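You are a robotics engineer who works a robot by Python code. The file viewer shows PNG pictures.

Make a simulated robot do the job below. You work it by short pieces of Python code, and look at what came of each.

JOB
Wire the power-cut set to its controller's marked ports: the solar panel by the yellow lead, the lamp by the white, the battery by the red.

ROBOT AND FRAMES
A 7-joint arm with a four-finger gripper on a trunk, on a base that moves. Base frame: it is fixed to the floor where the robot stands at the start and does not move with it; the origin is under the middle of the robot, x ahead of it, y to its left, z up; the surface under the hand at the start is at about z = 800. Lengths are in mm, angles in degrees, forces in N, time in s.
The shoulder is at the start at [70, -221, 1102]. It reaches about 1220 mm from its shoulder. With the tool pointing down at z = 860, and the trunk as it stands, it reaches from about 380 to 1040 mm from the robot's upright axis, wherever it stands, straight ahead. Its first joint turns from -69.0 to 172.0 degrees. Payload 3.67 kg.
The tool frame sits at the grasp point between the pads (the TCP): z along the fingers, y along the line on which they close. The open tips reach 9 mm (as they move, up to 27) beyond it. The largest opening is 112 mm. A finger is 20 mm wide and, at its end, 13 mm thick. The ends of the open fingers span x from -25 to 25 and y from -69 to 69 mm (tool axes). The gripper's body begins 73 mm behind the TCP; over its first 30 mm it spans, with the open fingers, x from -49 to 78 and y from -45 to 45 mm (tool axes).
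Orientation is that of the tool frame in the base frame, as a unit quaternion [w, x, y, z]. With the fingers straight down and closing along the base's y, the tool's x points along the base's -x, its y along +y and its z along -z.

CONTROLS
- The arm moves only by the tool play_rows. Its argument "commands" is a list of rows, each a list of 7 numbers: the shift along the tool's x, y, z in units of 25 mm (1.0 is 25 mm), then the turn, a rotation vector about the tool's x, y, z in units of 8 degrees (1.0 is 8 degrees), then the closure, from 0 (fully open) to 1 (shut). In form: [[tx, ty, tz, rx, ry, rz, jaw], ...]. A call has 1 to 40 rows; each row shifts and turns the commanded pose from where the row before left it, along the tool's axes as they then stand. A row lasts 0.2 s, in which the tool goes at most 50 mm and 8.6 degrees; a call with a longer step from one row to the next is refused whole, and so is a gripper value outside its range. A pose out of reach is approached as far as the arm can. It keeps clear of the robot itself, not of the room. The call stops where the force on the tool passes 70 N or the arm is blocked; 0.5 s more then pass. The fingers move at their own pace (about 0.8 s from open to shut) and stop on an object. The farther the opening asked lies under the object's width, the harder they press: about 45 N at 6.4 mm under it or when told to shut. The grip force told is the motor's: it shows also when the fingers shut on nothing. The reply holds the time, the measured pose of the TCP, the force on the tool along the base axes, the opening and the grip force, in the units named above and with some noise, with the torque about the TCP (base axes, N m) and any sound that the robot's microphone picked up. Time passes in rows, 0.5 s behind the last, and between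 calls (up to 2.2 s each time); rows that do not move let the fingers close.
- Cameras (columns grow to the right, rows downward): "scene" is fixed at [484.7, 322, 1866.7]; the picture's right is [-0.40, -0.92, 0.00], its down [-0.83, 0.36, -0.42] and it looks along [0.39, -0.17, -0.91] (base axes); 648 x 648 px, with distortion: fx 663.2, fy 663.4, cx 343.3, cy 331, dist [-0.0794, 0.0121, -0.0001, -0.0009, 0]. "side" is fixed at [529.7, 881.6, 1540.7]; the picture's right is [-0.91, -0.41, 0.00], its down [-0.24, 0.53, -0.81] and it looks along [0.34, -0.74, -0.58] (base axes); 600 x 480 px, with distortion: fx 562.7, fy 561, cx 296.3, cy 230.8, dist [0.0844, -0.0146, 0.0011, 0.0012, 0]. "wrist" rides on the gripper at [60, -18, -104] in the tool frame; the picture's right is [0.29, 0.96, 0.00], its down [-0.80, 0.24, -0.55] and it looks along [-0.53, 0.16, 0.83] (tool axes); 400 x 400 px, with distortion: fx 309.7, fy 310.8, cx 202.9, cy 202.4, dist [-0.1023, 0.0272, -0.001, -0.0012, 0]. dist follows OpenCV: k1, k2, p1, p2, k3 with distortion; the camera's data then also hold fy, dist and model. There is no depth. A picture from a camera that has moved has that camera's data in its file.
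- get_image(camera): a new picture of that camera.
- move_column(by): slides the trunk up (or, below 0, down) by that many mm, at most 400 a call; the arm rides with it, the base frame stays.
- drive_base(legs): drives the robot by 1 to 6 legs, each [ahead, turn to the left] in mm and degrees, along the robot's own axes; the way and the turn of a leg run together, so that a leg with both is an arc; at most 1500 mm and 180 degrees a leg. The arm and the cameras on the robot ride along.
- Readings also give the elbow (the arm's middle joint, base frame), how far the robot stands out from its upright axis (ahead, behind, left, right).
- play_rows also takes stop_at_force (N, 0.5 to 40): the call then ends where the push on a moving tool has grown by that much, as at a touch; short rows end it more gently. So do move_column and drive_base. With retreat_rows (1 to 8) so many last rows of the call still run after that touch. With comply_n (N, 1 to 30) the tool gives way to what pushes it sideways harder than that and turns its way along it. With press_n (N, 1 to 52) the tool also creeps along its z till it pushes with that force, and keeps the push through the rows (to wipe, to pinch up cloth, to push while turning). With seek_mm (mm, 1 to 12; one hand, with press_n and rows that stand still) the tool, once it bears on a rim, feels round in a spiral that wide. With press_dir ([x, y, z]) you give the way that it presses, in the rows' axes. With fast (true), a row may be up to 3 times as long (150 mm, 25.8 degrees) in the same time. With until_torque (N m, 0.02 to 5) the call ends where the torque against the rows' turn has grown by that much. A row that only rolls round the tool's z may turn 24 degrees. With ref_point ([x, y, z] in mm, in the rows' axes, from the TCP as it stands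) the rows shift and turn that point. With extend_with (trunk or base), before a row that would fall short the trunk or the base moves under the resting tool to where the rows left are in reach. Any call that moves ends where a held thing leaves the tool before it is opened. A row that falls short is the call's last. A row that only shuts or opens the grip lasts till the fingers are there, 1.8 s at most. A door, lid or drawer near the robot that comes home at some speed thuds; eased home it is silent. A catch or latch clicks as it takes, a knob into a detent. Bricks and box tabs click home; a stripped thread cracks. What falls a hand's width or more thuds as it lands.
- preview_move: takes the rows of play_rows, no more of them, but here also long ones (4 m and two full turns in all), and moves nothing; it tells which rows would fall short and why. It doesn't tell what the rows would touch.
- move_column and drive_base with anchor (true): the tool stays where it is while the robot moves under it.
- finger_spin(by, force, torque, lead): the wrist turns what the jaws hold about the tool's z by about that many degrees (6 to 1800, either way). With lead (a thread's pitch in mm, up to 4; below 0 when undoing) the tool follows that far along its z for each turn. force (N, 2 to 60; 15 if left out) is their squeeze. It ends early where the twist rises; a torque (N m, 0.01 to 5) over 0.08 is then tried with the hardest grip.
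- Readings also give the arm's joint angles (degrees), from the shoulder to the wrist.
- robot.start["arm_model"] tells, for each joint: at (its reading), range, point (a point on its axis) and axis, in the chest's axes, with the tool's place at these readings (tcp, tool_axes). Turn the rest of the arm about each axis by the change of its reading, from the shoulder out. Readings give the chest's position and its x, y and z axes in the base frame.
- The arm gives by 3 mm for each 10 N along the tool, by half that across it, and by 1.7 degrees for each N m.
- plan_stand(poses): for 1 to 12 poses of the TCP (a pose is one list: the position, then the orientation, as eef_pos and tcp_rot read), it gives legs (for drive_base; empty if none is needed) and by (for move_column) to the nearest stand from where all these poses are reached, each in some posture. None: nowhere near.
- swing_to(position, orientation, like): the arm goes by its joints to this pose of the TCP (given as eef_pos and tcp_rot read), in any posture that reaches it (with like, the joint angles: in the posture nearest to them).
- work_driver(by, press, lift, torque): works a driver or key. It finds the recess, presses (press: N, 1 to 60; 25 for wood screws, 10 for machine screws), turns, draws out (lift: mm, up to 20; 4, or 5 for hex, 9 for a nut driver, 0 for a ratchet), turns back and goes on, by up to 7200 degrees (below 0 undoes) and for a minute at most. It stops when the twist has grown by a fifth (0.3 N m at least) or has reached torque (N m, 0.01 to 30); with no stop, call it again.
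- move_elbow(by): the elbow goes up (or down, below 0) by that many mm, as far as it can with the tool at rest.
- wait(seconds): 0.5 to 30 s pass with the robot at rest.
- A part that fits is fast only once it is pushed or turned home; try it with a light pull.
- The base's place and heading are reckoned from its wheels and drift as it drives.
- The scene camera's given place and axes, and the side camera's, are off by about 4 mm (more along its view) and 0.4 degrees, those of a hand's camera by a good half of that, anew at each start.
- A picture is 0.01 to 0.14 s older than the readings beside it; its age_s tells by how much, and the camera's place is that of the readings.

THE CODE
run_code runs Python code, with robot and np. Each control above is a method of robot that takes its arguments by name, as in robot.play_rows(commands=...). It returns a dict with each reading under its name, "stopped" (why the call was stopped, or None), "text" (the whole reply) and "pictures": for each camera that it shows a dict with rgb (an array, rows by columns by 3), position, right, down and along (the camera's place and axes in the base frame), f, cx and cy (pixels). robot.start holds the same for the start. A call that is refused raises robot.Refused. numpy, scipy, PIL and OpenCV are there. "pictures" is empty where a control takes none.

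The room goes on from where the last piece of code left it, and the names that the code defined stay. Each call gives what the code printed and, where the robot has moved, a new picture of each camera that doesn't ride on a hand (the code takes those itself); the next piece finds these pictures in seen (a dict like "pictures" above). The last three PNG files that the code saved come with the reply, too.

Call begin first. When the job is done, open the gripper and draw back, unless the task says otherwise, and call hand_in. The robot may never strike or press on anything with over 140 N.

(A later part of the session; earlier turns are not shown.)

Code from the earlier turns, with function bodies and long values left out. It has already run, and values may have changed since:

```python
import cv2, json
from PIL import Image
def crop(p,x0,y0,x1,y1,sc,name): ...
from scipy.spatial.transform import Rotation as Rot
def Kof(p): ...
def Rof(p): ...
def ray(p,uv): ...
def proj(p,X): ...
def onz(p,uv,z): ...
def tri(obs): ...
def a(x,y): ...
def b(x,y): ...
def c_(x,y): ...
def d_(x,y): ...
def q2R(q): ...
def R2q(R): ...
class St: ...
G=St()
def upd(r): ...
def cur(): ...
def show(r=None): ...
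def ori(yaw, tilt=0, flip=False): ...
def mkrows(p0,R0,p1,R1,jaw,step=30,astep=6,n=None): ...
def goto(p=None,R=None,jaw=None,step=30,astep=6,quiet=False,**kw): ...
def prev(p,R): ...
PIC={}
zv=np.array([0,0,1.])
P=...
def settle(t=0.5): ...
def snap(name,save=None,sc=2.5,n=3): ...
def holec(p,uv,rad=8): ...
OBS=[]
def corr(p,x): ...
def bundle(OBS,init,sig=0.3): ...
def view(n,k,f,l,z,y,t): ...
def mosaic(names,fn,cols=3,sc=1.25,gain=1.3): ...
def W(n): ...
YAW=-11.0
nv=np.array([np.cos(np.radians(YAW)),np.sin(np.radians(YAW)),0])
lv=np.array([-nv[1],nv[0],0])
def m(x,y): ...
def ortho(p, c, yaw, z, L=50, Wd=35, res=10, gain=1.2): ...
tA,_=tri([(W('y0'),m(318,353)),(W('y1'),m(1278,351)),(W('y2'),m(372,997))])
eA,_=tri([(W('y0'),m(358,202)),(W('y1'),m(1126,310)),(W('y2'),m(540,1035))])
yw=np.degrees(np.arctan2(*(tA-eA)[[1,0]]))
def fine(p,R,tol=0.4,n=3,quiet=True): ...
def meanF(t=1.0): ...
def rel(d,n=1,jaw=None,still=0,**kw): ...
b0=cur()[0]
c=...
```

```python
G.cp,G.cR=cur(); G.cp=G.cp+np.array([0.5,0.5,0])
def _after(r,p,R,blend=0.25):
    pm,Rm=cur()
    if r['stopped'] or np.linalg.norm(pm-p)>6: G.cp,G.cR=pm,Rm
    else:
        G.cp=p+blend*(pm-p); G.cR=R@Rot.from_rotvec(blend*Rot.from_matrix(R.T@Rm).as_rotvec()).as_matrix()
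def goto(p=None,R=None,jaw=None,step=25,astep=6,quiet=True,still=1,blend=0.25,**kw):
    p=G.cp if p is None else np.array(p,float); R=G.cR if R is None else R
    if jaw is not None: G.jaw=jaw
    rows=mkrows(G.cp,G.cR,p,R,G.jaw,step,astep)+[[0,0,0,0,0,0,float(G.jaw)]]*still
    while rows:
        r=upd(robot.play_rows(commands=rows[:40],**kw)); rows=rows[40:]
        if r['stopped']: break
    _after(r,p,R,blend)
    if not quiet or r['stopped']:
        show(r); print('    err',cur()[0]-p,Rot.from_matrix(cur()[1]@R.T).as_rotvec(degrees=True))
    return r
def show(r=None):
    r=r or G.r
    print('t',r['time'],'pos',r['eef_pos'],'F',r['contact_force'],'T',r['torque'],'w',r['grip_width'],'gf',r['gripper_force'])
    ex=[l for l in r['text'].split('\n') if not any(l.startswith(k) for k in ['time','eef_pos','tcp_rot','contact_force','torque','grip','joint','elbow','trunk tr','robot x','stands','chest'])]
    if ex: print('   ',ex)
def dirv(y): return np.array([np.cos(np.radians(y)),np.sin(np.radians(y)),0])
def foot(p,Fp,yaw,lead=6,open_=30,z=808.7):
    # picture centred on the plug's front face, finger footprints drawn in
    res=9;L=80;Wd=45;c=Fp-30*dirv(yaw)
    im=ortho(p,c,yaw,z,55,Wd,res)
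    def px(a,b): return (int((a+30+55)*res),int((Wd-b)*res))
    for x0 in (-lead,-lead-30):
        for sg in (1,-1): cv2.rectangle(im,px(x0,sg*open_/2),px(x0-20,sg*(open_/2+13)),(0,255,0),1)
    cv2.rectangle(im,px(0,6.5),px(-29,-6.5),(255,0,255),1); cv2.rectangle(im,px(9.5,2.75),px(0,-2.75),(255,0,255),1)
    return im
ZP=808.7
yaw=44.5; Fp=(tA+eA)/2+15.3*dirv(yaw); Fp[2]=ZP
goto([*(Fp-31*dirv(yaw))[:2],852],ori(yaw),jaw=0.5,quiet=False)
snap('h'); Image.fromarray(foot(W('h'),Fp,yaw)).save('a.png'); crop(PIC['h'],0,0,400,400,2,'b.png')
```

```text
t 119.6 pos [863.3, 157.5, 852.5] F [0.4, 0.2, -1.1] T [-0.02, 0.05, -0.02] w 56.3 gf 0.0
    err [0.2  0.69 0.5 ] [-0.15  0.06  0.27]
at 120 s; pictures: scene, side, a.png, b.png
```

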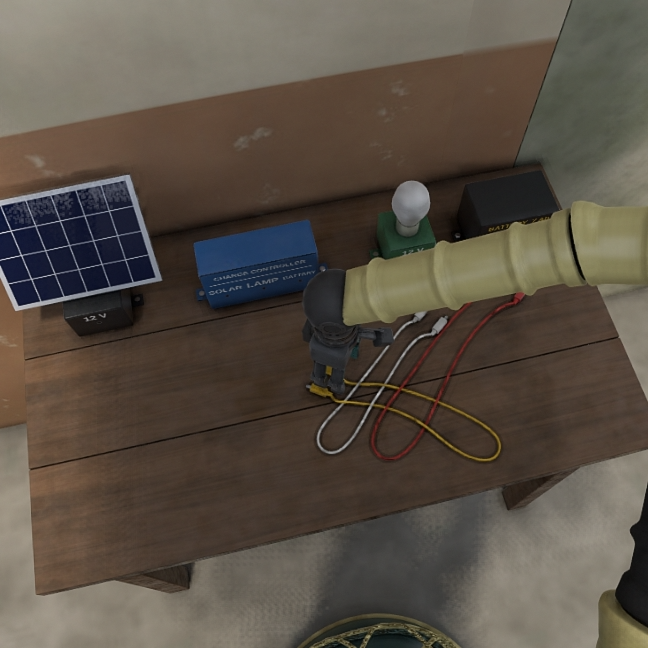

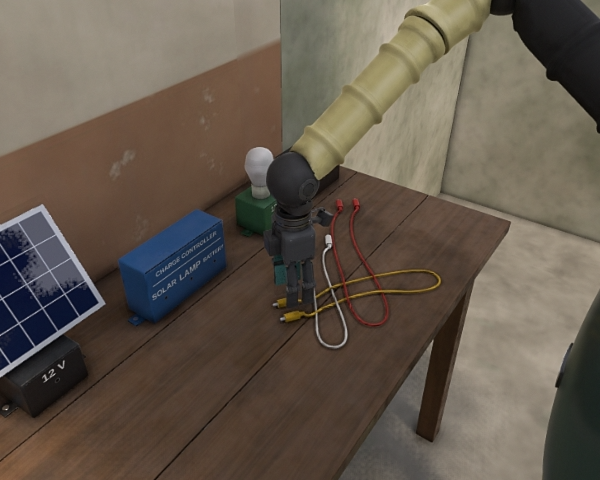

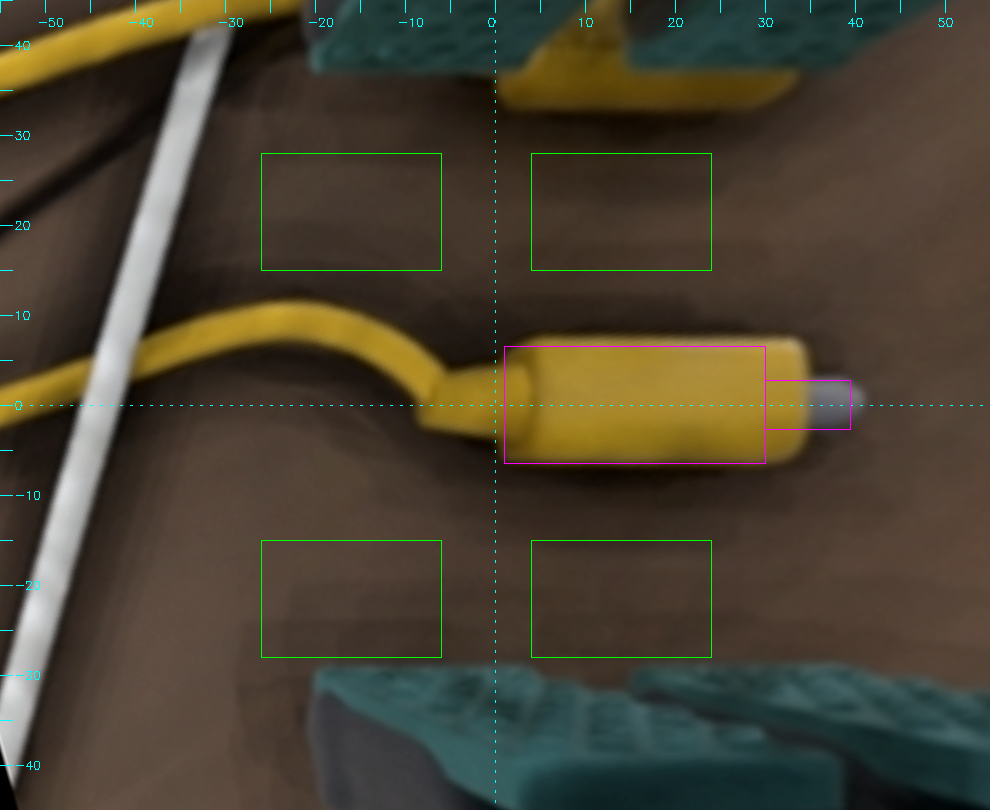

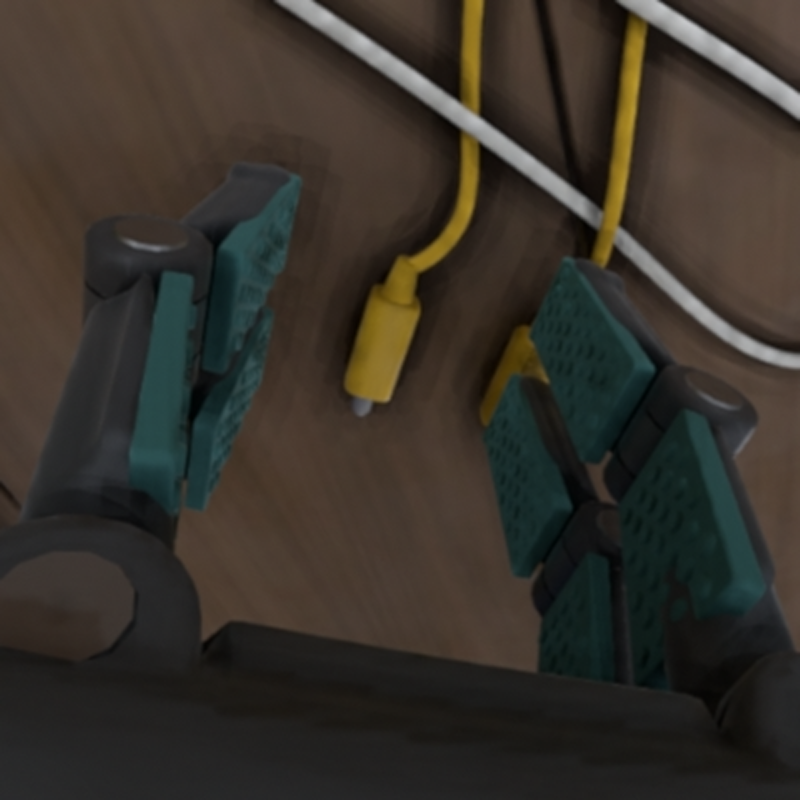

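```python
goto(jaw=0.73,still=3)
g=np.r_[(Fp-31*dirv(yaw))[:2],830.8]
goto(g,ori(yaw),step=3,stop_at_force=4,quiet=False)
snap('pre')
for j in (0.8,0.86): goto(jaw=j,blend=0)
goto(jaw=1.0,still=3,quiet=False,blend=0)
snap('grip'); show()
p0,R0=cur(); print('F in tool',R0.T@(Fp-p0))
goto(G.cp+[0,0,12],step=4,quiet=False); snap('lift'); show()
mosaic(['pre','grip','lift'],'a.png',3,1.5,1.3)
```

```text
t 123.3 pos [864.3, 156.7, 831.5] F [0.6, 0.1, -0.4] T [-0.05, -0.04, -0.03] w 29.8 gf 0.1
    err [ 1.2  -0.11  0.7 ] [-0.15  0.06  0.27]
t 126.6 pos [863.0, 157.4, 832.4] F [-0.2, -0.3, -0.5] T [-0.01, 0.01, 0.01] w 13.0 gf 44.3
    ['mean force: [0.12, 0.08, 0.06]']
    err [-0.4   0.62  1.43] [-0.11  0.05  0.2 ]
t 127.1 pos [862.9, 157.4, 832.4] F [0.5, -0.5, 0.1] T [0.0, 0.01, 0.01] w 13.0 gf 44.4
    ['mean force: [0.44, -0.17, 0.05]']
F in tool [-30.79  -0.68  23.62]
t 128.0 pos [862.1, 156.4, 843.7] F [0.1, -0.7, -0.2] T [0.0, 0.01, -0.01] w 13.0 gf 44.6
    err [-1.3  -0.38  0.73] [-0.07 -0.06  0.2 ]
t 128.5 pos [862.4, 156.2, 843.3] F [0.5, 0.0, -0.1] T [0.01, -0.02, 0.01] w 13.0 gf 44.6
    ['mean force: [-0.37, 0.13, 0.14]']
at 129 s; pictures: scene, side, a.png
```

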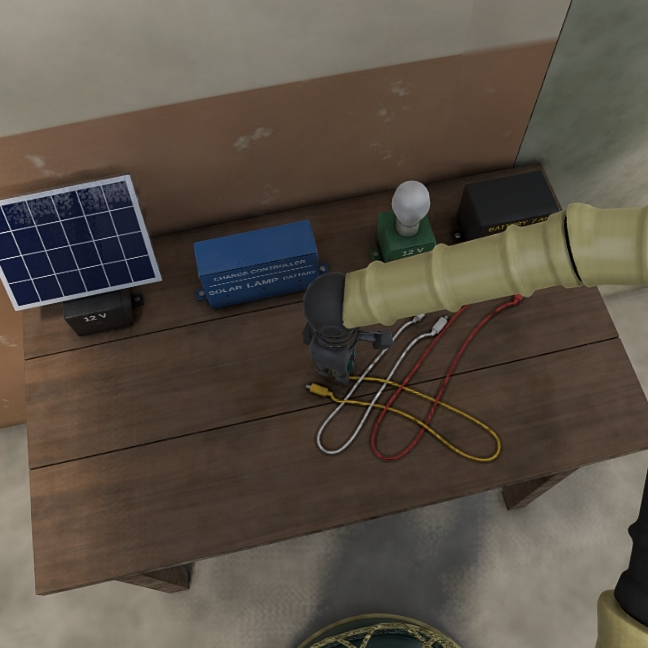

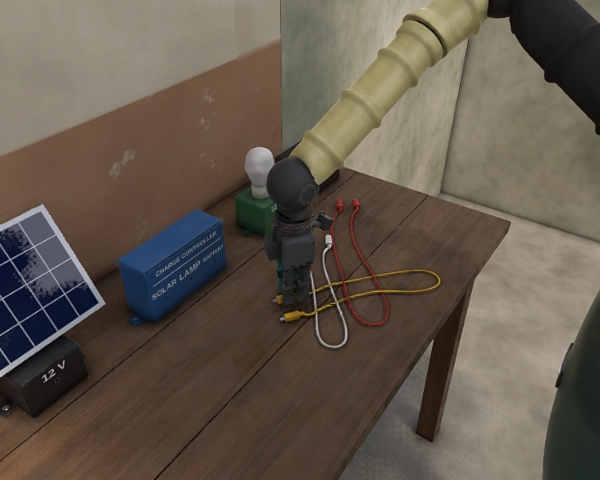

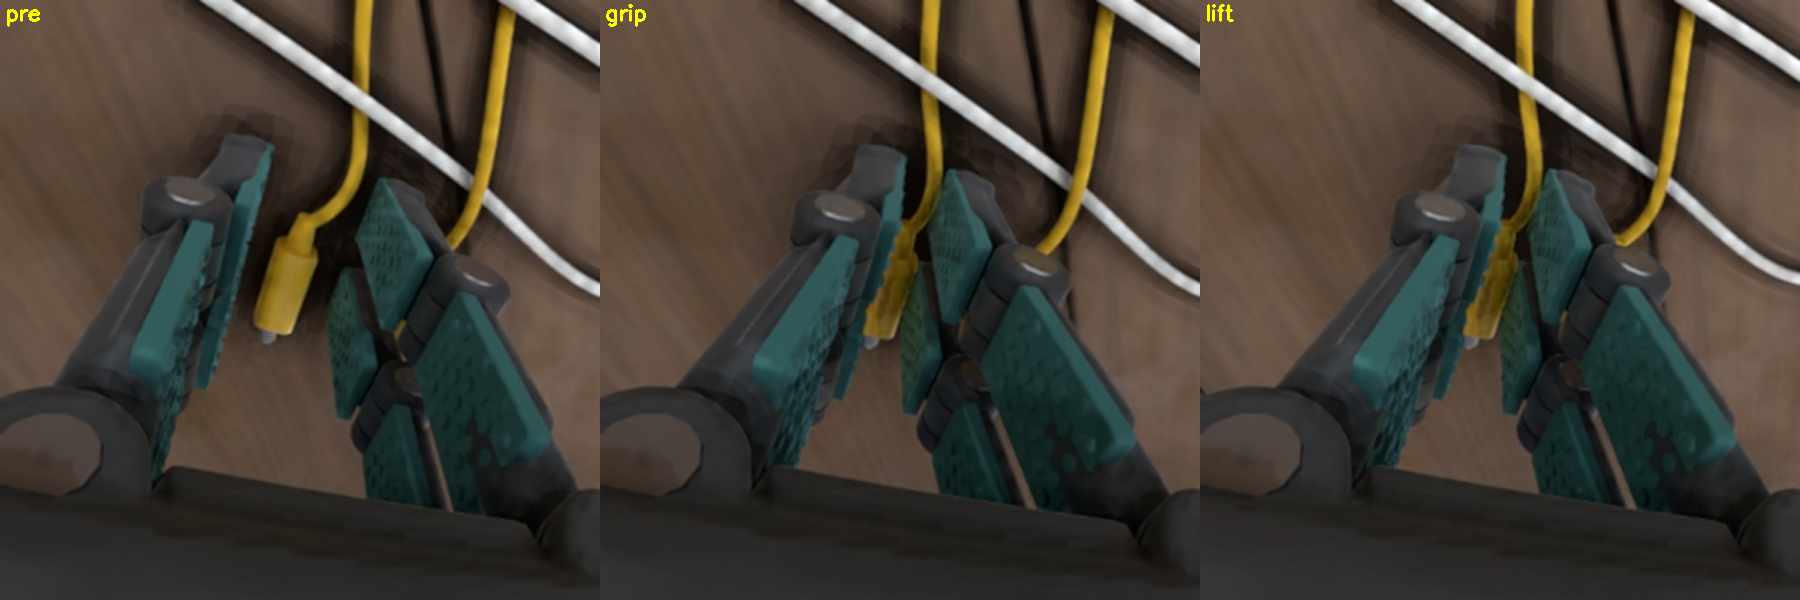

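```python
G.Ft=np.array([-30.8,0,23.6])   # plug front face centre in tool frame
def tipw():
    p0,R0=cur(); return p0+R0@(G.Ft+[-9.5,0,0])
def tcp_for(k,gap,R,dl=0,dz=0):   # gap: tip to face
    return P[k]-nv*gap+lv*dl+zv*dz-R@(G.Ft+[-9.5,0,0])
goto(G.cp+90*dirv(42)+[0,0,4],ori(35),step=12,quiet=False)
RI=ori(YAW)
goto(tcp_for('cS',15,RI),RI,step=12,astep=5,quiet=False)
def zoom(n,fn,pts=(),box=(135,175,235,275),sc=9,gain=1.6):
    p=W(n); x0,y0,x1,y1=box
    im=cv2.resize(np.clip(p['rgb'][y0:y1,x0:x1].astype(float)*gain,0,255).astype(np.uint8),None,fx=sc,fy=sc,interpolation=cv2.INTER_CUBIC)
    for X,col in pts:
        u,v=proj(p,X); cv2.drawMarker(im,(int((u+.5-x0)*sc),int((v+.5-y0)*sc)),col,cv2.MARKER_CROSS,9,1)
    if fn: Image.fromarray(im).save(fn)
    return im
def look(n,k,fn='a.png'):
    snap(n); t=tipw(); d=t-P[k]; print('tip rel port n,l,z',np.array([d@nv,d@lv,d[2]]))
    return zoom(n,fn,[(P[k],(0,255,0)),(t,(255,0,255)),(t-nv*(d@nv),(255,0,0))])
look('i','cS'); crop(PIC['i'],0,0,400,400,2,'b.png')
```

```text
t 130.5 pos [929.1, 217.1, 847.1] F [0.9, 0.1, -0.4] T [-0.01, 0.03, 0.02] w 13.0 gf 45.2
    err [-0.86  0.19 -0.06] [0.07 0.14 0.17]
t 133.2 pos [1008.6, 288.1, 864.9] F [0.4, 0.2, 0.1] T [0.0, 0.0, 0.02] w 13.0 gf 44.6
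    err [ 0.26  0.1  -0.3 ] [ 0.08 -0.35  0.22]
tip rel port n,l,z [-14.48   0.4   -0.45]
at 134 s; pictures: scene, side, a.png, b.png
```

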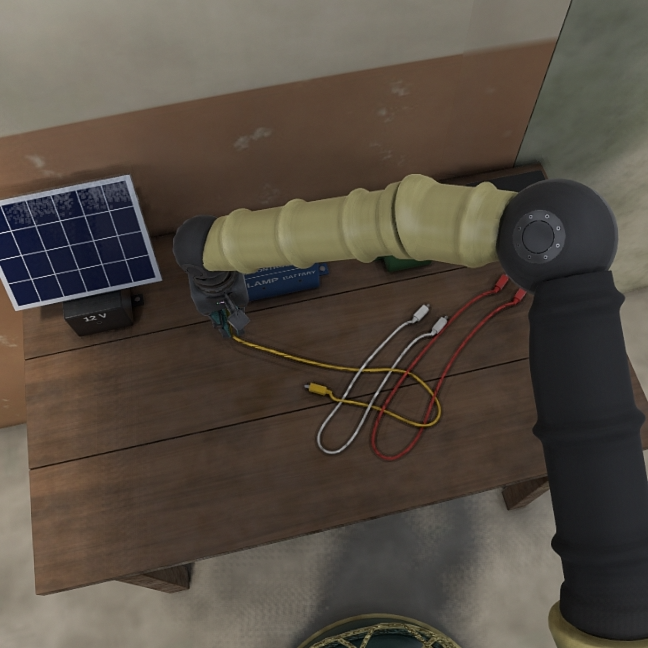

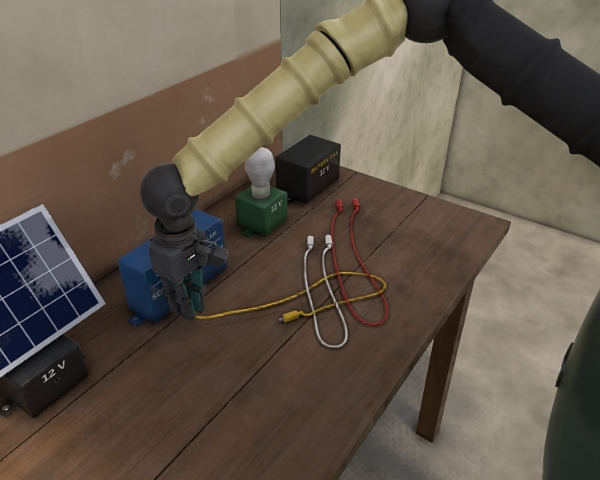

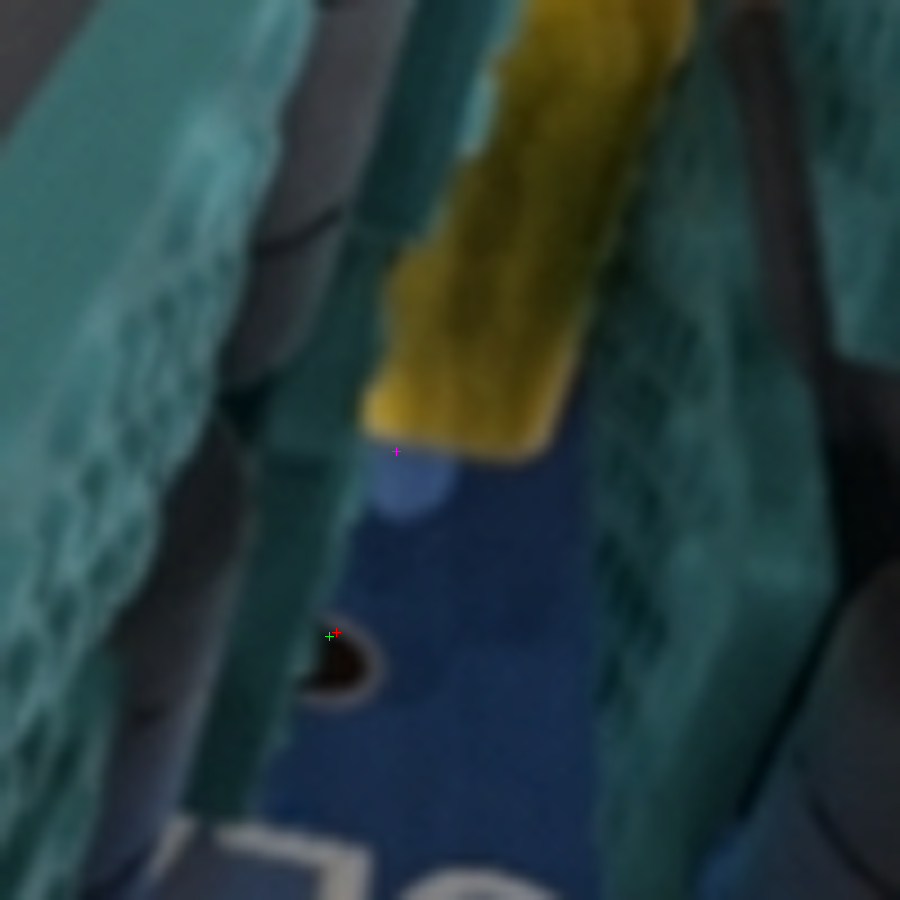

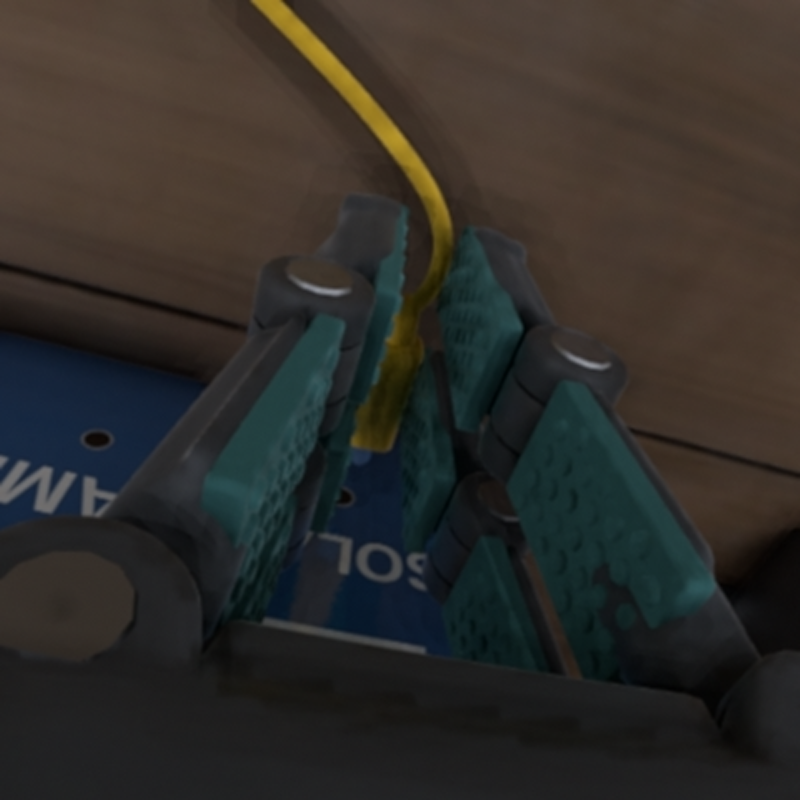

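```python
ims=[]
for n in ['h','pre','grip','i']:
    p0,R0=PIC[n]['tcp']; p=W(n)
    print(n,R0.T@(PIC[n]['position']-p0),R0.T@(p['position']-p0),R0.T@np.array(p['along']))
    if n in('h','pre'): F_=Fp; ax=dirv(yaw)
    else: F_=p0+R0@G.Ft; ax=-R0[:,0]
    u,v=proj(p,F_); box=(int(u)-35,int(v)-45,int(u)+35,int(v)+25)
    ims.append(zoom(n,None,[(F_+6.75*ax,(255,0,255)),(F_+6.5*zv,(0,255,0)),(F_-29*ax+6.5*zv,(0,255,0))],box,6))
Image.fromarray(np.hstack(ims)).save('a.png')
```

```text
h [  61.22  -17.68 -103.42] [  59.81  -15.85 -103.04] [-0.53  0.16  0.83]
pre [  60.03  -16.9  -103.73] [  58.61  -15.07 -103.35] [-0.53  0.16  0.83]
grip [  59.67  -18.24 -103.02] [  58.25  -16.41 -102.65] [-0.53  0.16  0.83]
i [  59.37  -17.86 -103.97] [  57.96  -16.03 -103.58] [-0.53  0.16  0.83]
at 134 s; pictures: a.png
```

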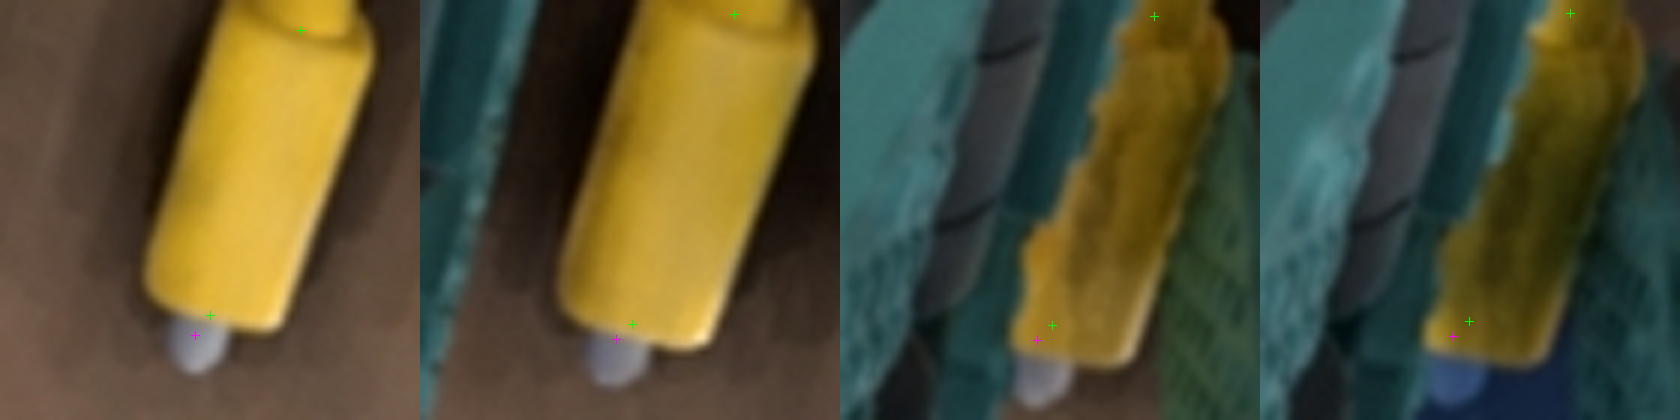

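```python
names=sorted({o[0] for o in OBS})
L=[];A=[]
for n in PIC:
    if 'w' not in PIC[n]: continue
    p0,R0=PIC[n]['tcp']; L.append(R0.T@(PIC[n]['position']-p0)); A.append(R0.T@Rof(PIC[n]))
L=np.array(L); Rm=Rot.from_matrix(A).mean().as_matrix()
print(L.mean(0),L.std(0),np.std([Rot.from_matrix(Rm.T@a_).as_rotvec(degrees=True) for a_ in A],0))
Lm=L.mean(0)
def fromtcp(p):
    p0,R0=p['tcp']; q=dict(p); q['position']=p0+R0@Lm; q['right'],q['down'],q['along']=(R0@Rm).T; return q
for wgt in (0,0.5,1):
    O2=[]
    for n in names:
        q=fromtcp(PIC[n]); p=PIC[n]; z=dict(p)
        for k in ['position','right','down','along']: z[k]=wgt*np.array(q[k])+(1-wgt)*np.array(p[k])
        PIC['_'+n]=z
    print('weight of tcp',wgt); _=bundle([('_'+n,k,c) for n,k,c in OBS],P,sig=1.0)
for n in names: del PIC['_'+n]
```

```text
[  60.99  -17.97 -103.65] [0.86 0.75 0.81] [0.09 0.1  0.07]
weight of tcp 0
cam [ 1.34  1.36  1.35 -0.25  0.02 -0.04] sd [1.02 1.13 1.07 0.16 0.16 0.18] rms px 0.9862858454902231
pS [1102.19  498.5   843.13] [2.14 0.95 1.9 ]
cS [1062.62  277.45  841.6 ] [0.85 0.93 1.31]
cL [1050.53  213.    841.66] [0.76 0.9  1.26]
cB [1037.59  149.37  842.65] [1.09 1.01 1.52]
la [995.85 -51.76 843.87] [2.09 0.96 1.98]
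ba [ 957.94 -242.67  843.94] [2.   0.94 1.95]
weight of tcp 0.5
cam [ 1.45  1.29  1.52 -0.12 -0.02 -0.14] sd [1.02 1.13 1.06 0.16 0.16 0.18] rms px 0.7027081924326799
pS [1103.8   498.43  841.79] [2.16 0.95 1.92]
cS [1062.21  277.27  841.03] [0.85 0.93 1.3 ]
cL [1049.85  213.03  841.44] [0.75 0.9  1.26]
cB [1037.37  149.34  841.99] [1.09 1.01 1.52]
la [995.8  -51.71 842.96] [2.1  0.96 1.99]
ba [ 959.18 -242.67  842.31] [2.02 0.94 1.98]
weight of tcp 1
cam [ 1.57  1.22  1.59  0.01 -0.06 -0.23] sd [1.02 1.13 1.06 0.16 0.16 0.18] rms px 0.749501741837354
pS [1105.41  498.36  840.46] [2.18 0.95 1.93]
cS [1061.82  277.11  840.44] [0.85 0.93 1.3 ]
cL [1049.19  213.05  841.22] [0.75 0.9  1.25]
cB [1037.17  149.29  841.31] [1.09 1.01 1.52]
la [995.81 -51.67 841.99] [2.1  0.96 2.  ]
ba [ 960.42 -242.68  840.67] [2.04 0.94 2.  ]
at 134 s; pictures: none, as the robot has not moved
```

```python
def blendp(p,wgt=0.7):
    q=fromtcp(p); z=dict(p)
    for k in ['position','right','down','along']: z[k]=wgt*np.array(q[k])+(1-wgt)*np.array(p[k])
    return z
def refit(OBS,init):
    for n in {o[0] for o in OBS}: PIC['_'+n]=blendp(PIC[n])
    return bundle([('_'+n,k,c) for n,k,c in OBS],init,sig=0.8)
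OBS.append(('i','cL',holec(PIC['i'],(48,219.5),9))); OBS.append(('i','cS',(135+328/9-.5,175+660/9-.5)))
CX,PP,res=refit(OBS,P); P.update(PP); print(res[-2:])
def W(n): return corr(blendp(PIC[n]),CX)
def toolcam(p):
    q=dict(p); q['position']=Lm.copy(); q['right'],q['down'],q['along']=Rm.T; return corr(q,CX)
TC=toolcam(PIC['i']); print(TC['position'])
uv=(135+407/9-.5,175+476/9-.5)
for z in (20,22,24): print(z,onz(TC,uv,z))
hc=onz(TC,uv,22.0); G.Ft=hc+[6.75,0,0]; print(G.Ft)
```

```text
cam [ 1.43  0.39  1.67 -0.2  -0.02 -0.07] sd [0.87 0.91 0.81 0.13 0.13 0.14] rms px 0.7153944434217478
pS [1104.36  498.31  840.82] [1.72 0.78 1.55]
cS [1062.54  277.29  840.21] [0.64 0.75 1.07]
cL [1049.64  212.89  840.88] [0.57 0.74 1.01]
cB [1037.03  149.23  841.29] [0.87 0.83 1.25]
la [995.68 -51.77 842.13] [1.66 0.79 1.61]
ba [ 959.55 -242.75  841.22] [1.61 0.78 1.6 ]
[[ 0.21 -0.98]
 [-0.66 -1.29]]
[  60.21  -16.24 -102.48]
20 [-36.26   0.5   20.  ]
22 [-37.84   0.78  22.  ]
24 [-39.42   1.05  24.  ]
[-31.09   0.78  22.  ]
at 134 s; pictures: none, as the robot has not moved
```

```python
def rep(k):
    t=tipw(); d=t-P[k]; r=G.r
    F=np.array(r.get('mean force',r['contact_force']))
    print('  tip n,l,z',np.array([d@nv,d@lv,d[2]]),'F n,l,z',np.array([F@nv,F@lv,F[2]]),'w',r['grip_width'])
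goto(tcp_for('cS',4,RI),RI,step=3,stop_at_force=4); i1=look('i1','cS',None)
r=goto(tcp_for('cS',-5,RI),RI,step=0.7,stop_at_force=5,quiet=False,still=0,blend=0); i2=look('i2','cS',None); rep('cS')
Image.fromarray(np.hstack([i1,i2])).save('a.png')
```

```text
tip rel port n,l,z [-4.28  0.67  0.57]
t 137.8 pos [1022.3, 283.8, 863.8] F [-2.9, -0.9, 2.7] T [-0.04, -0.1, 0.0] w 13.0 gf 44.9
    ["stopped in row 10: the force on the tool changed by as much as was asked; the commanded pose now lies on the row's line, as far along as the tool got"]
    err [-5.15  0.48  1.59] [-0.02 -0.23  0.1 ]
tip rel port n,l,z [-0.04 -0.53  1.76]
  tip n,l,z [-0.04 -0.53  1.76] F n,l,z [-2.4  -1.38  2.65] w 13.0
at 138 s; pictures: scene, side, a.png
```

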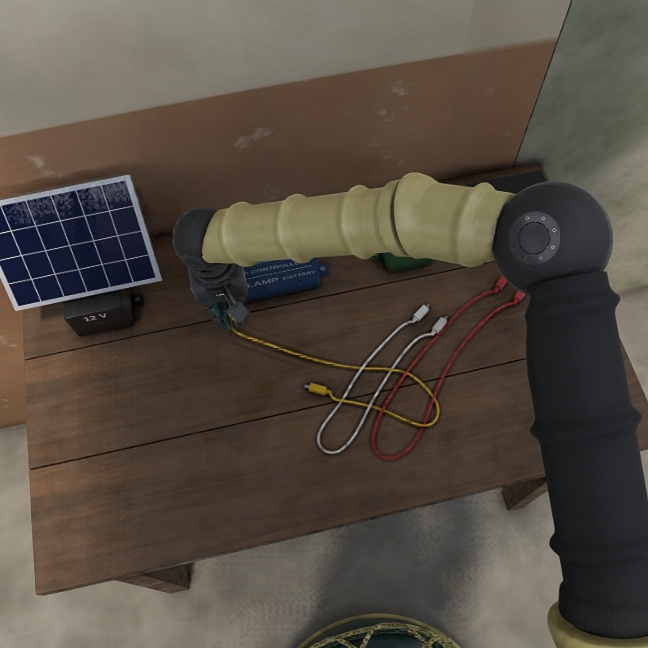

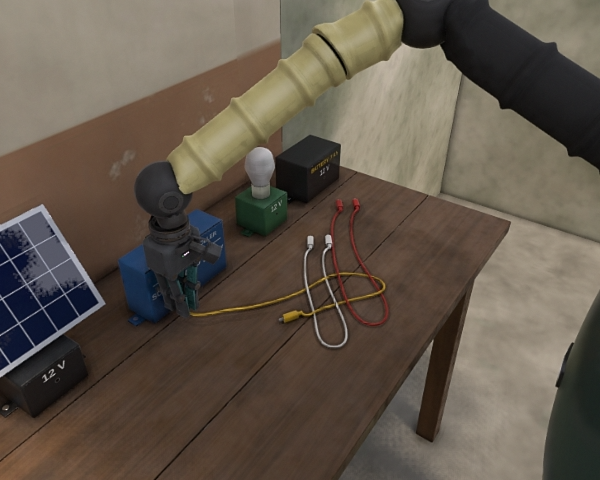

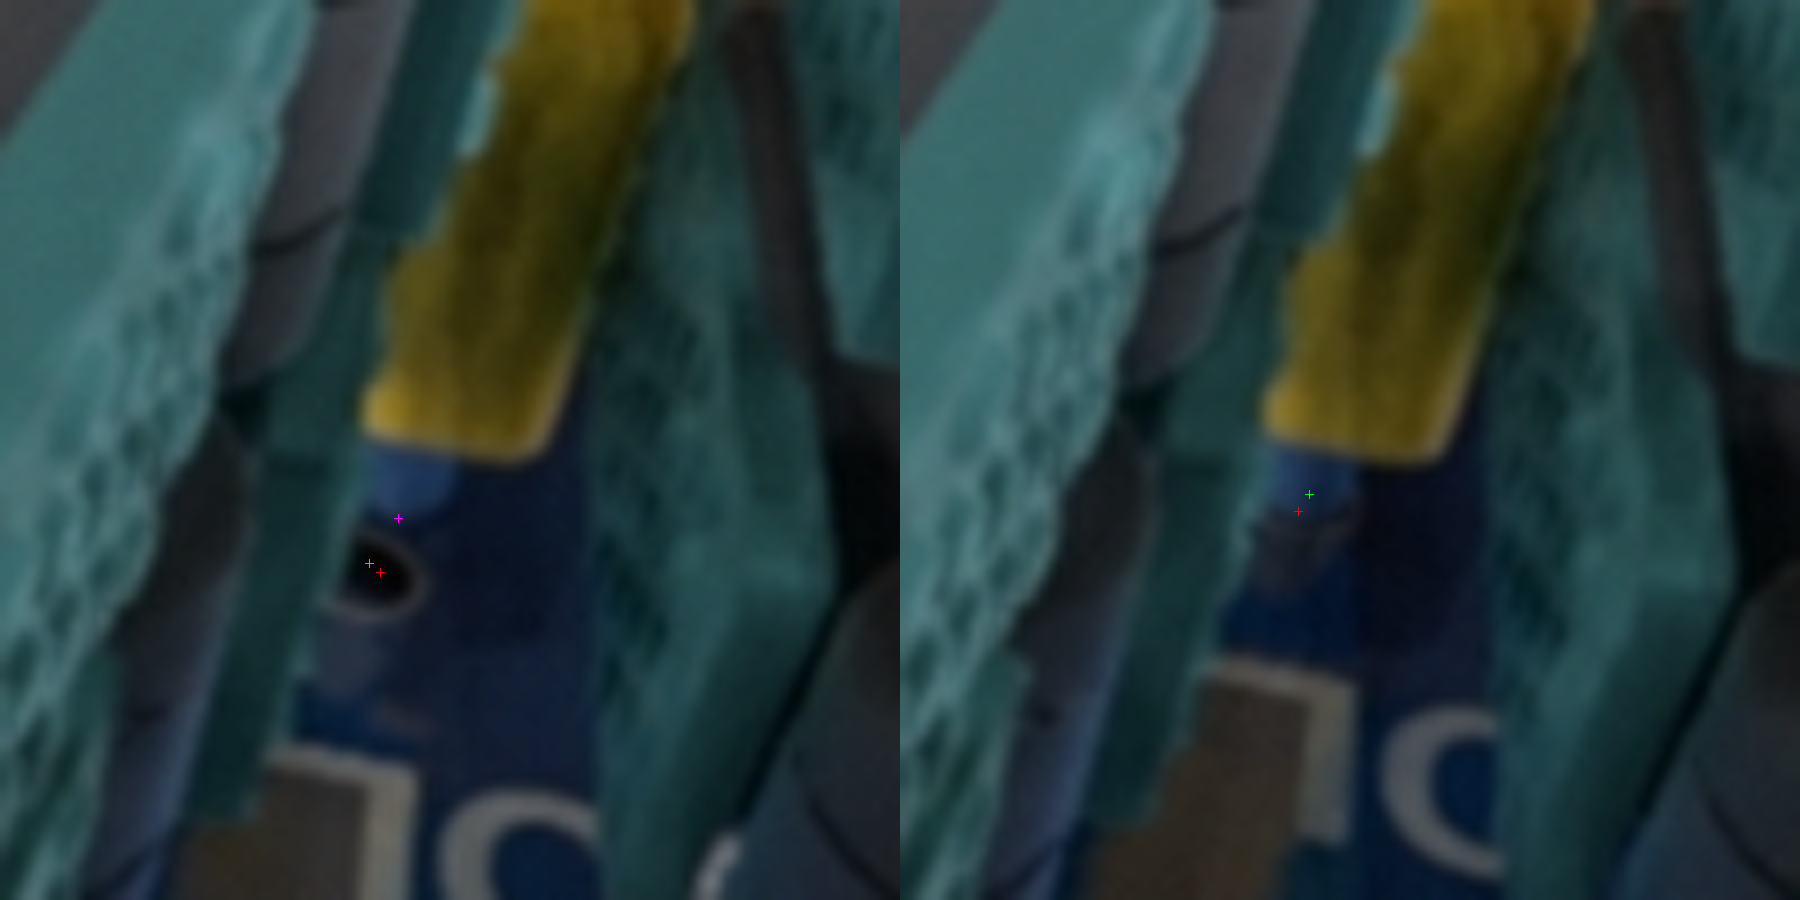

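```python
def extra(r):
    return [l for l in r['text'].split('\n') if not any(l.startswith(k) for k in ['time','eef_pos','tcp_rot','contact_force','torque','grip','joint','elbow','trunk tr','robot x','stands','chest','mean force'])]
def push(k,n=14,fmax=20,ds=1.0,gain=0.8):
    for i in range(n):
        F=np.array(G.r.get('mean force',G.r['contact_force']))
        fl,fz,fn=F@lv,F[2],-F@nv
        if fn>fmax: print('force limit'); break
        d=nv*ds+lv*np.clip(gain*0.2*fl,-1,1)+zv*np.clip(gain*0.3*fz,-1,1)
        r=goto(G.cp+d,still=3,blend=0)
        rep(k); e=extra(r)
        if e: print('    ',e)
        if r['stopped']: break
push('cS',n=8,fmax=14)
look('i3','cS')
```

```text
tip n,l,z [-0.04 -0.53  1.76] F n,l,z [-2.37 -1.68  3.08] w 13.0
  tip n,l,z [ 0.59 -0.21  2.3 ] F n,l,z [-3.68 -1.82  2.38] w 13.0
  tip n,l,z [ 0.63 -0.19  2.23] F n,l,z [-3.64 -0.28  0.88] w 13.0
  tip n,l,z [ 0.99 -0.17  2.24] F n,l,z [-5.27  0.86  0.61] w 13.0
  tip n,l,z [3.06 0.19 1.85] F n,l,z [-6.57 -0.05  0.29] w 13.0
  tip n,l,z [3.34 0.14 1.86] F n,l,z [-7.27 -1.62  0.66] w 13.0
  tip n,l,z [4.39 0.88 1.57] F n,l,z [-9.31 -1.18 -1.14] w 13.0
  tip n,l,z [ 4.2  -0.31  1.09] F n,l,z [-11.41   0.26   0.34] w 13.0
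tip rel port n,l,z [ 4.2  -0.31  1.09]
at 146 s; pictures: scene, side, a.png
```

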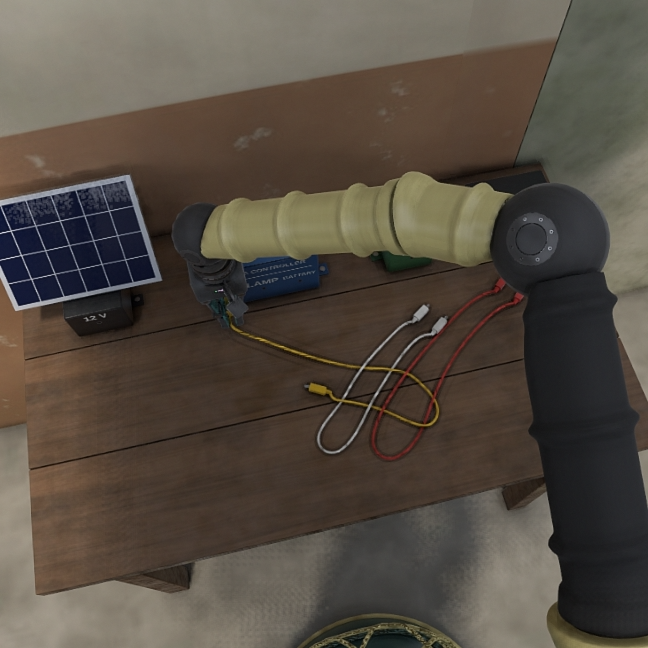

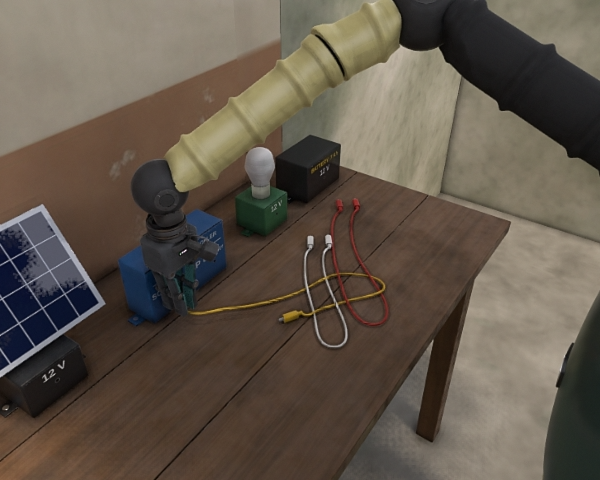

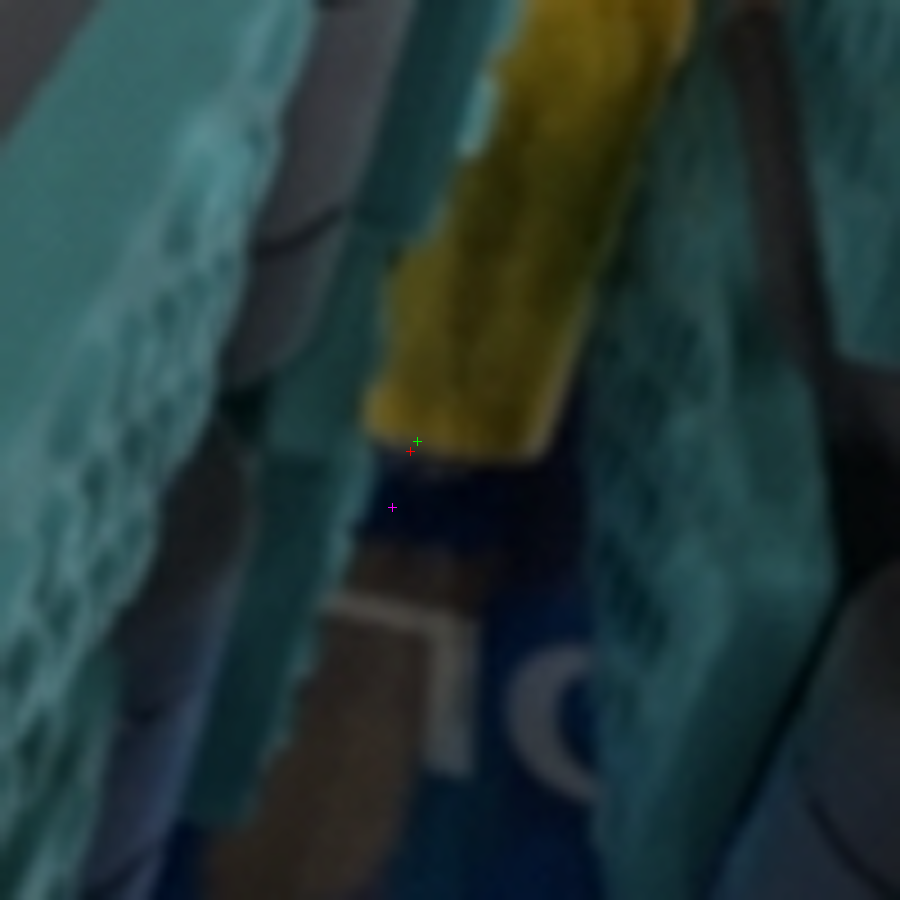

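```python
push('cS',n=9,fmax=22)
look('i4','cS')
```

```text
tip n,l,z [ 5.75 -0.77  2.48] F n,l,z [-9.59  1.12 -0.05] w 13.0
  tip n,l,z [ 6.58 -0.3   2.38] F n,l,z [-9.04 -0.3   0.4 ] w 13.0
     ['heard: snap']
  tip n,l,z [7.57 0.31 1.58] F n,l,z [-8.87 -1.09  0.75] w 13.0
  tip n,l,z [ 8.39 -0.61  1.21] F n,l,z [-9.9   1.02 -1.11] w 13.0
  tip n,l,z [ 8.47 -0.62  1.21] F n,l,z [-13.31  -0.75   0.97] w 13.0
  tip n,l,z [ 8.53 -0.69  1.23] F n,l,z [-16.88  -1.2    1.63] w 13.0
  tip n,l,z [ 8.53 -0.64  1.17] F n,l,z [-19.03  -0.71   1.11] w 13.0
  tip n,l,z [ 8.61 -0.63  1.13] F n,l,z [-21.73  -0.75  -0.89] w 13.0
  tip n,l,z [9.3  0.02 1.93] F n,l,z [-24.77  -0.52   1.23] w 13.0
tip rel port n,l,z [9.3  0.02 1.93]
at 155 s; pictures: scene, side, a.png
```

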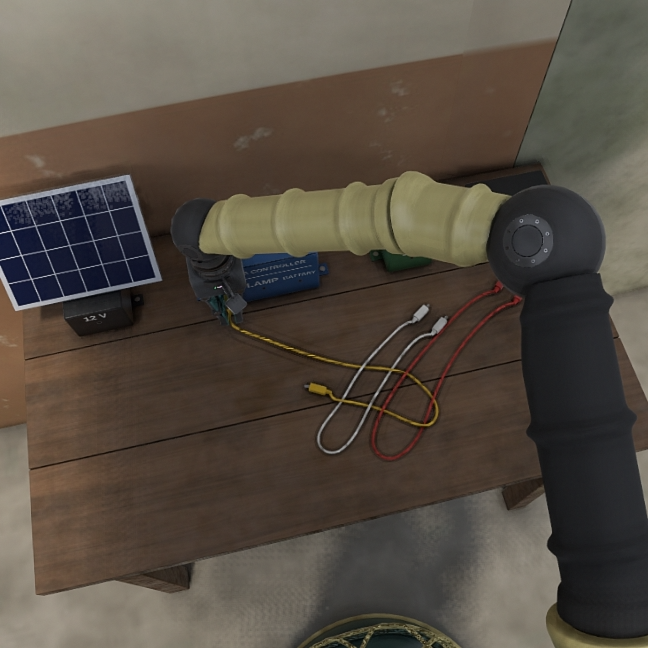

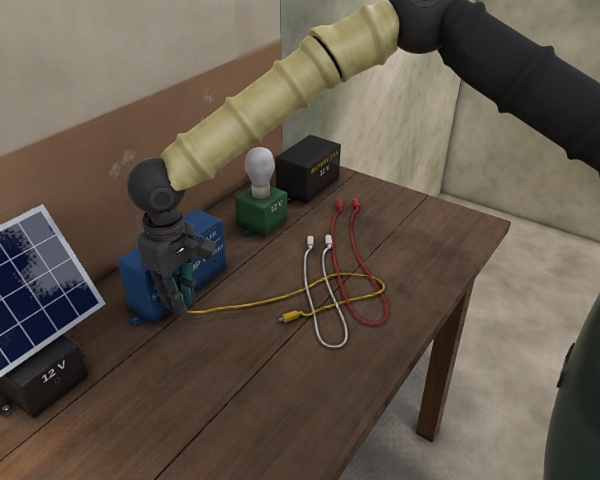

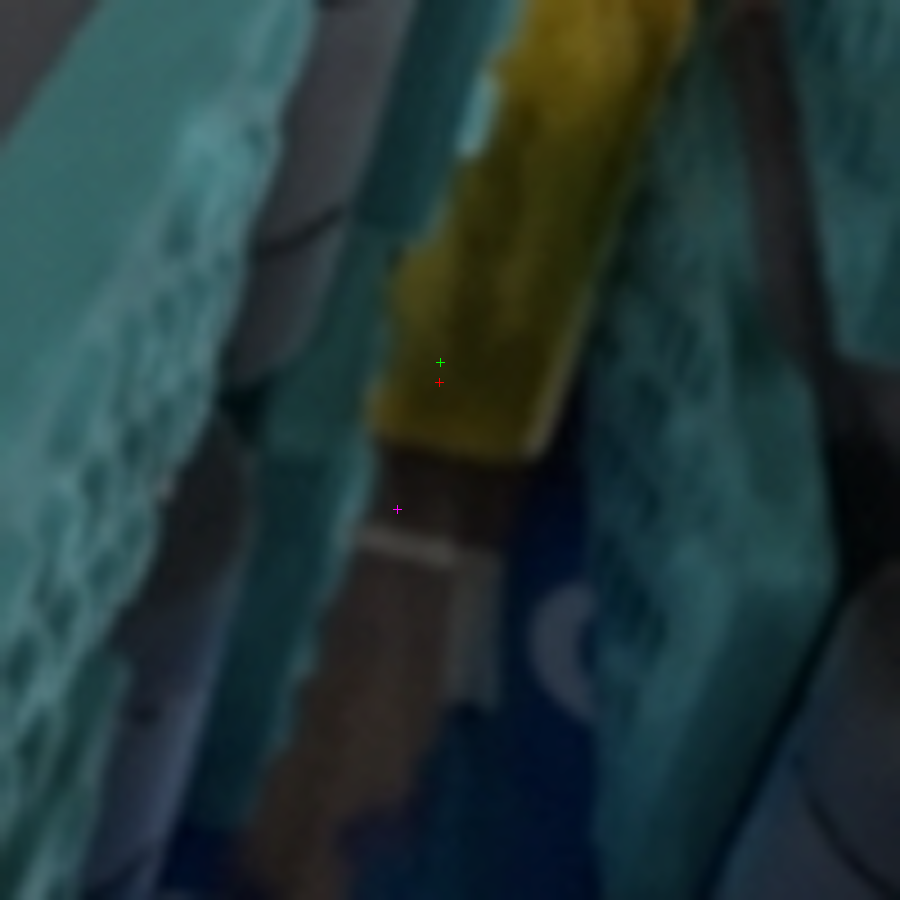

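```python
def Fnlz():
    F=np.array(G.r.get('mean force',G.r['contact_force'])); return np.array([F@nv,F@lv,F[2]])
def force_to(k,target,tol=1.0,n=8,maxstep=3):
    # target: axial force on the tool along n (negative = pushing in)
    for i in range(n):
        fn,fl,fz=Fnlz()
        if abs(fn-target)<tol and abs(fl)<1.5 and abs(fz)<1.5: break
        d=nv*np.clip((fn-target)/3.2,-maxstep,maxstep)+lv*np.clip(0.16*fl,-1,1)+zv*np.clip(0.24*fz,-1,1)
        r=goto(G.cp+d,still=3,blend=0); e=extra(r)
        if e: print('    ',e)
    rep(k)
force_to('cS',3)
force_to('cS',-14,tol=2)
force_to('cS',-1)
def release(k):
    for j in (0.87,0.8,0.72): r=goto(jaw=j,still=2,blend=0); print(r['grip_width'],r.get('mean force'),extra(r))
    goto(G.cp+[0,0,25]-2*nv,step=5,stop_at_force=5)
    goto(G.cp+[0,0,10]-35*nv,step=12,jaw=0.3,still=3)
release('cS')
snap('o1',save='a.png',sc=2)
```

```text
tip n,l,z [ 8.22 -0.8   1.92] F n,l,z [ 2.76  0.72 -1.15] w 13.0
  tip n,l,z [ 8.43 -0.8   1.95] F n,l,z [-13.06   1.13  -0.8 ] w 13.0
  tip n,l,z [ 8.32 -0.86  2.02] F n,l,z [-0.93  0.03 -0.15] w 13.0
15.1 [-0.13, 0.2, 0.31] []
22.8 [0.18, 0.09, 0.16] []
30.5 [-0.04, -0.04, 0.14] []
at 175 s; pictures: scene, side, a.png
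```

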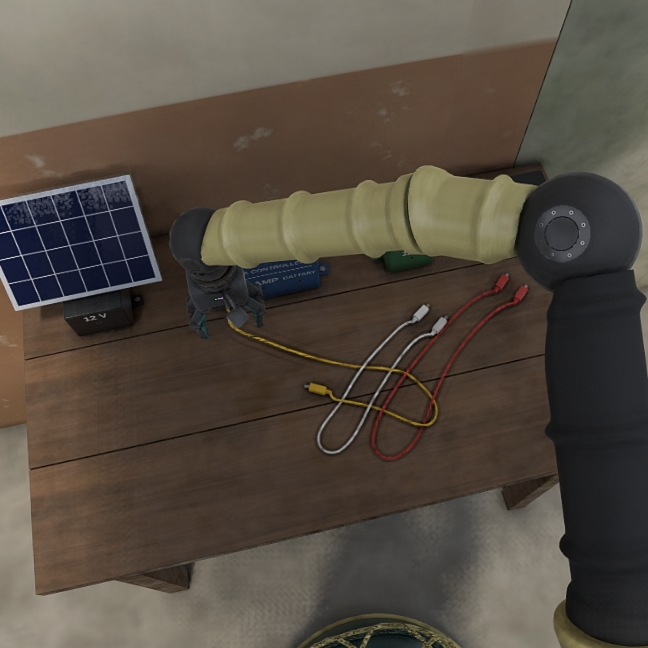

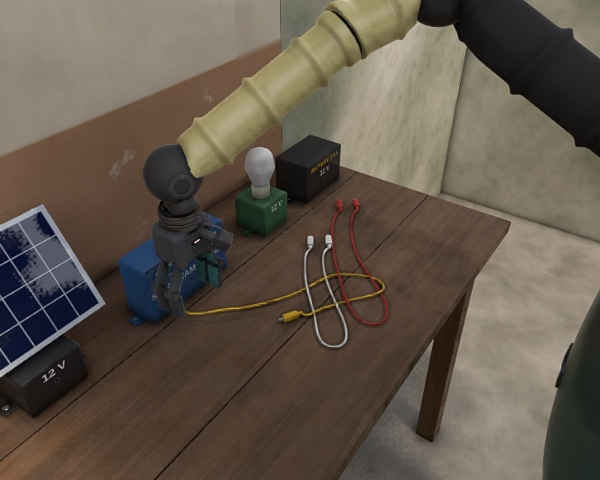

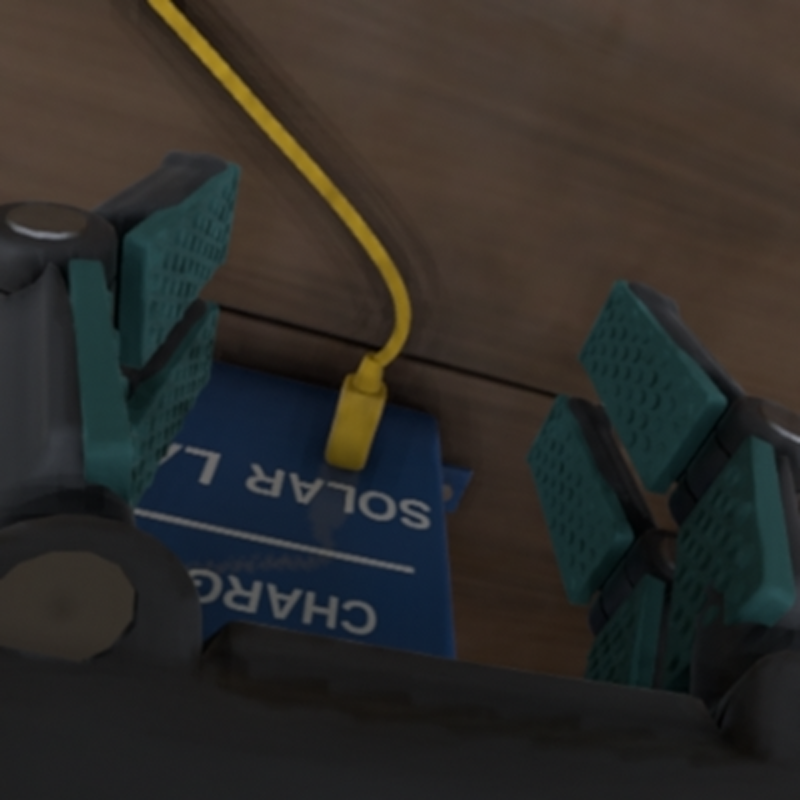

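```python
yaw=45.2; Fp=np.array([861.66,212.39,0])-7*dirv(yaw); Fp[2]=ZP
goto([930,240,900],ori(20),jaw=0.5)
goto([*(Fp-31*dirv(yaw))[:2],855],ori(yaw),jaw=0.5)
def foot(p,Fp,yaw,lead=6,open_=30,z=ZP):
    res=9;Wd=45;c=Fp-30*dirv(yaw)
    im=ortho(p,c,yaw,z,55,Wd,res)
    def px(a,b): return (int((a+30+55)*res),int((Wd-b)*res))
    for x0 in (-lead,-lead-30):
        for sg in (1,-1): cv2.rectangle(im,px(x0,sg*open_/2),px(x0-20,sg*(open_/2+13)),(0,255,0),1)
    f=dirv(yaw); l=np.array([-f[1],f[0],0])
    def pp(a,b,h):
        X=onz(p,proj(p,Fp+a*f+b*l+h*zv),z)-Fp; return px(X@f,X@l)
    pts=np.array([pp(a,b,h) for a in (0,-28.5) for b,h in [(6.5,4),(4,6.5),(-4,6.5),(-6.5,4),(-6.5,-4),(-4,-6.5),(4,-6.5),(6.5,-4)]],np.int32)
    cv2.polylines(im,[cv2.convexHull(pts)],True,(255,0,255),1)
    cv2.circle(im,px(6.75,0),int(2.9*res),(255,0,255),1)
    return im
snap('h'); Image.fromarray(foot(W('h'),Fp,yaw)).save('a.png'); crop(PIC['h'],0,0,400,400,2,'b.png')
```

```text
at 178 s; pictures: scene, side, a.png, b.png
```

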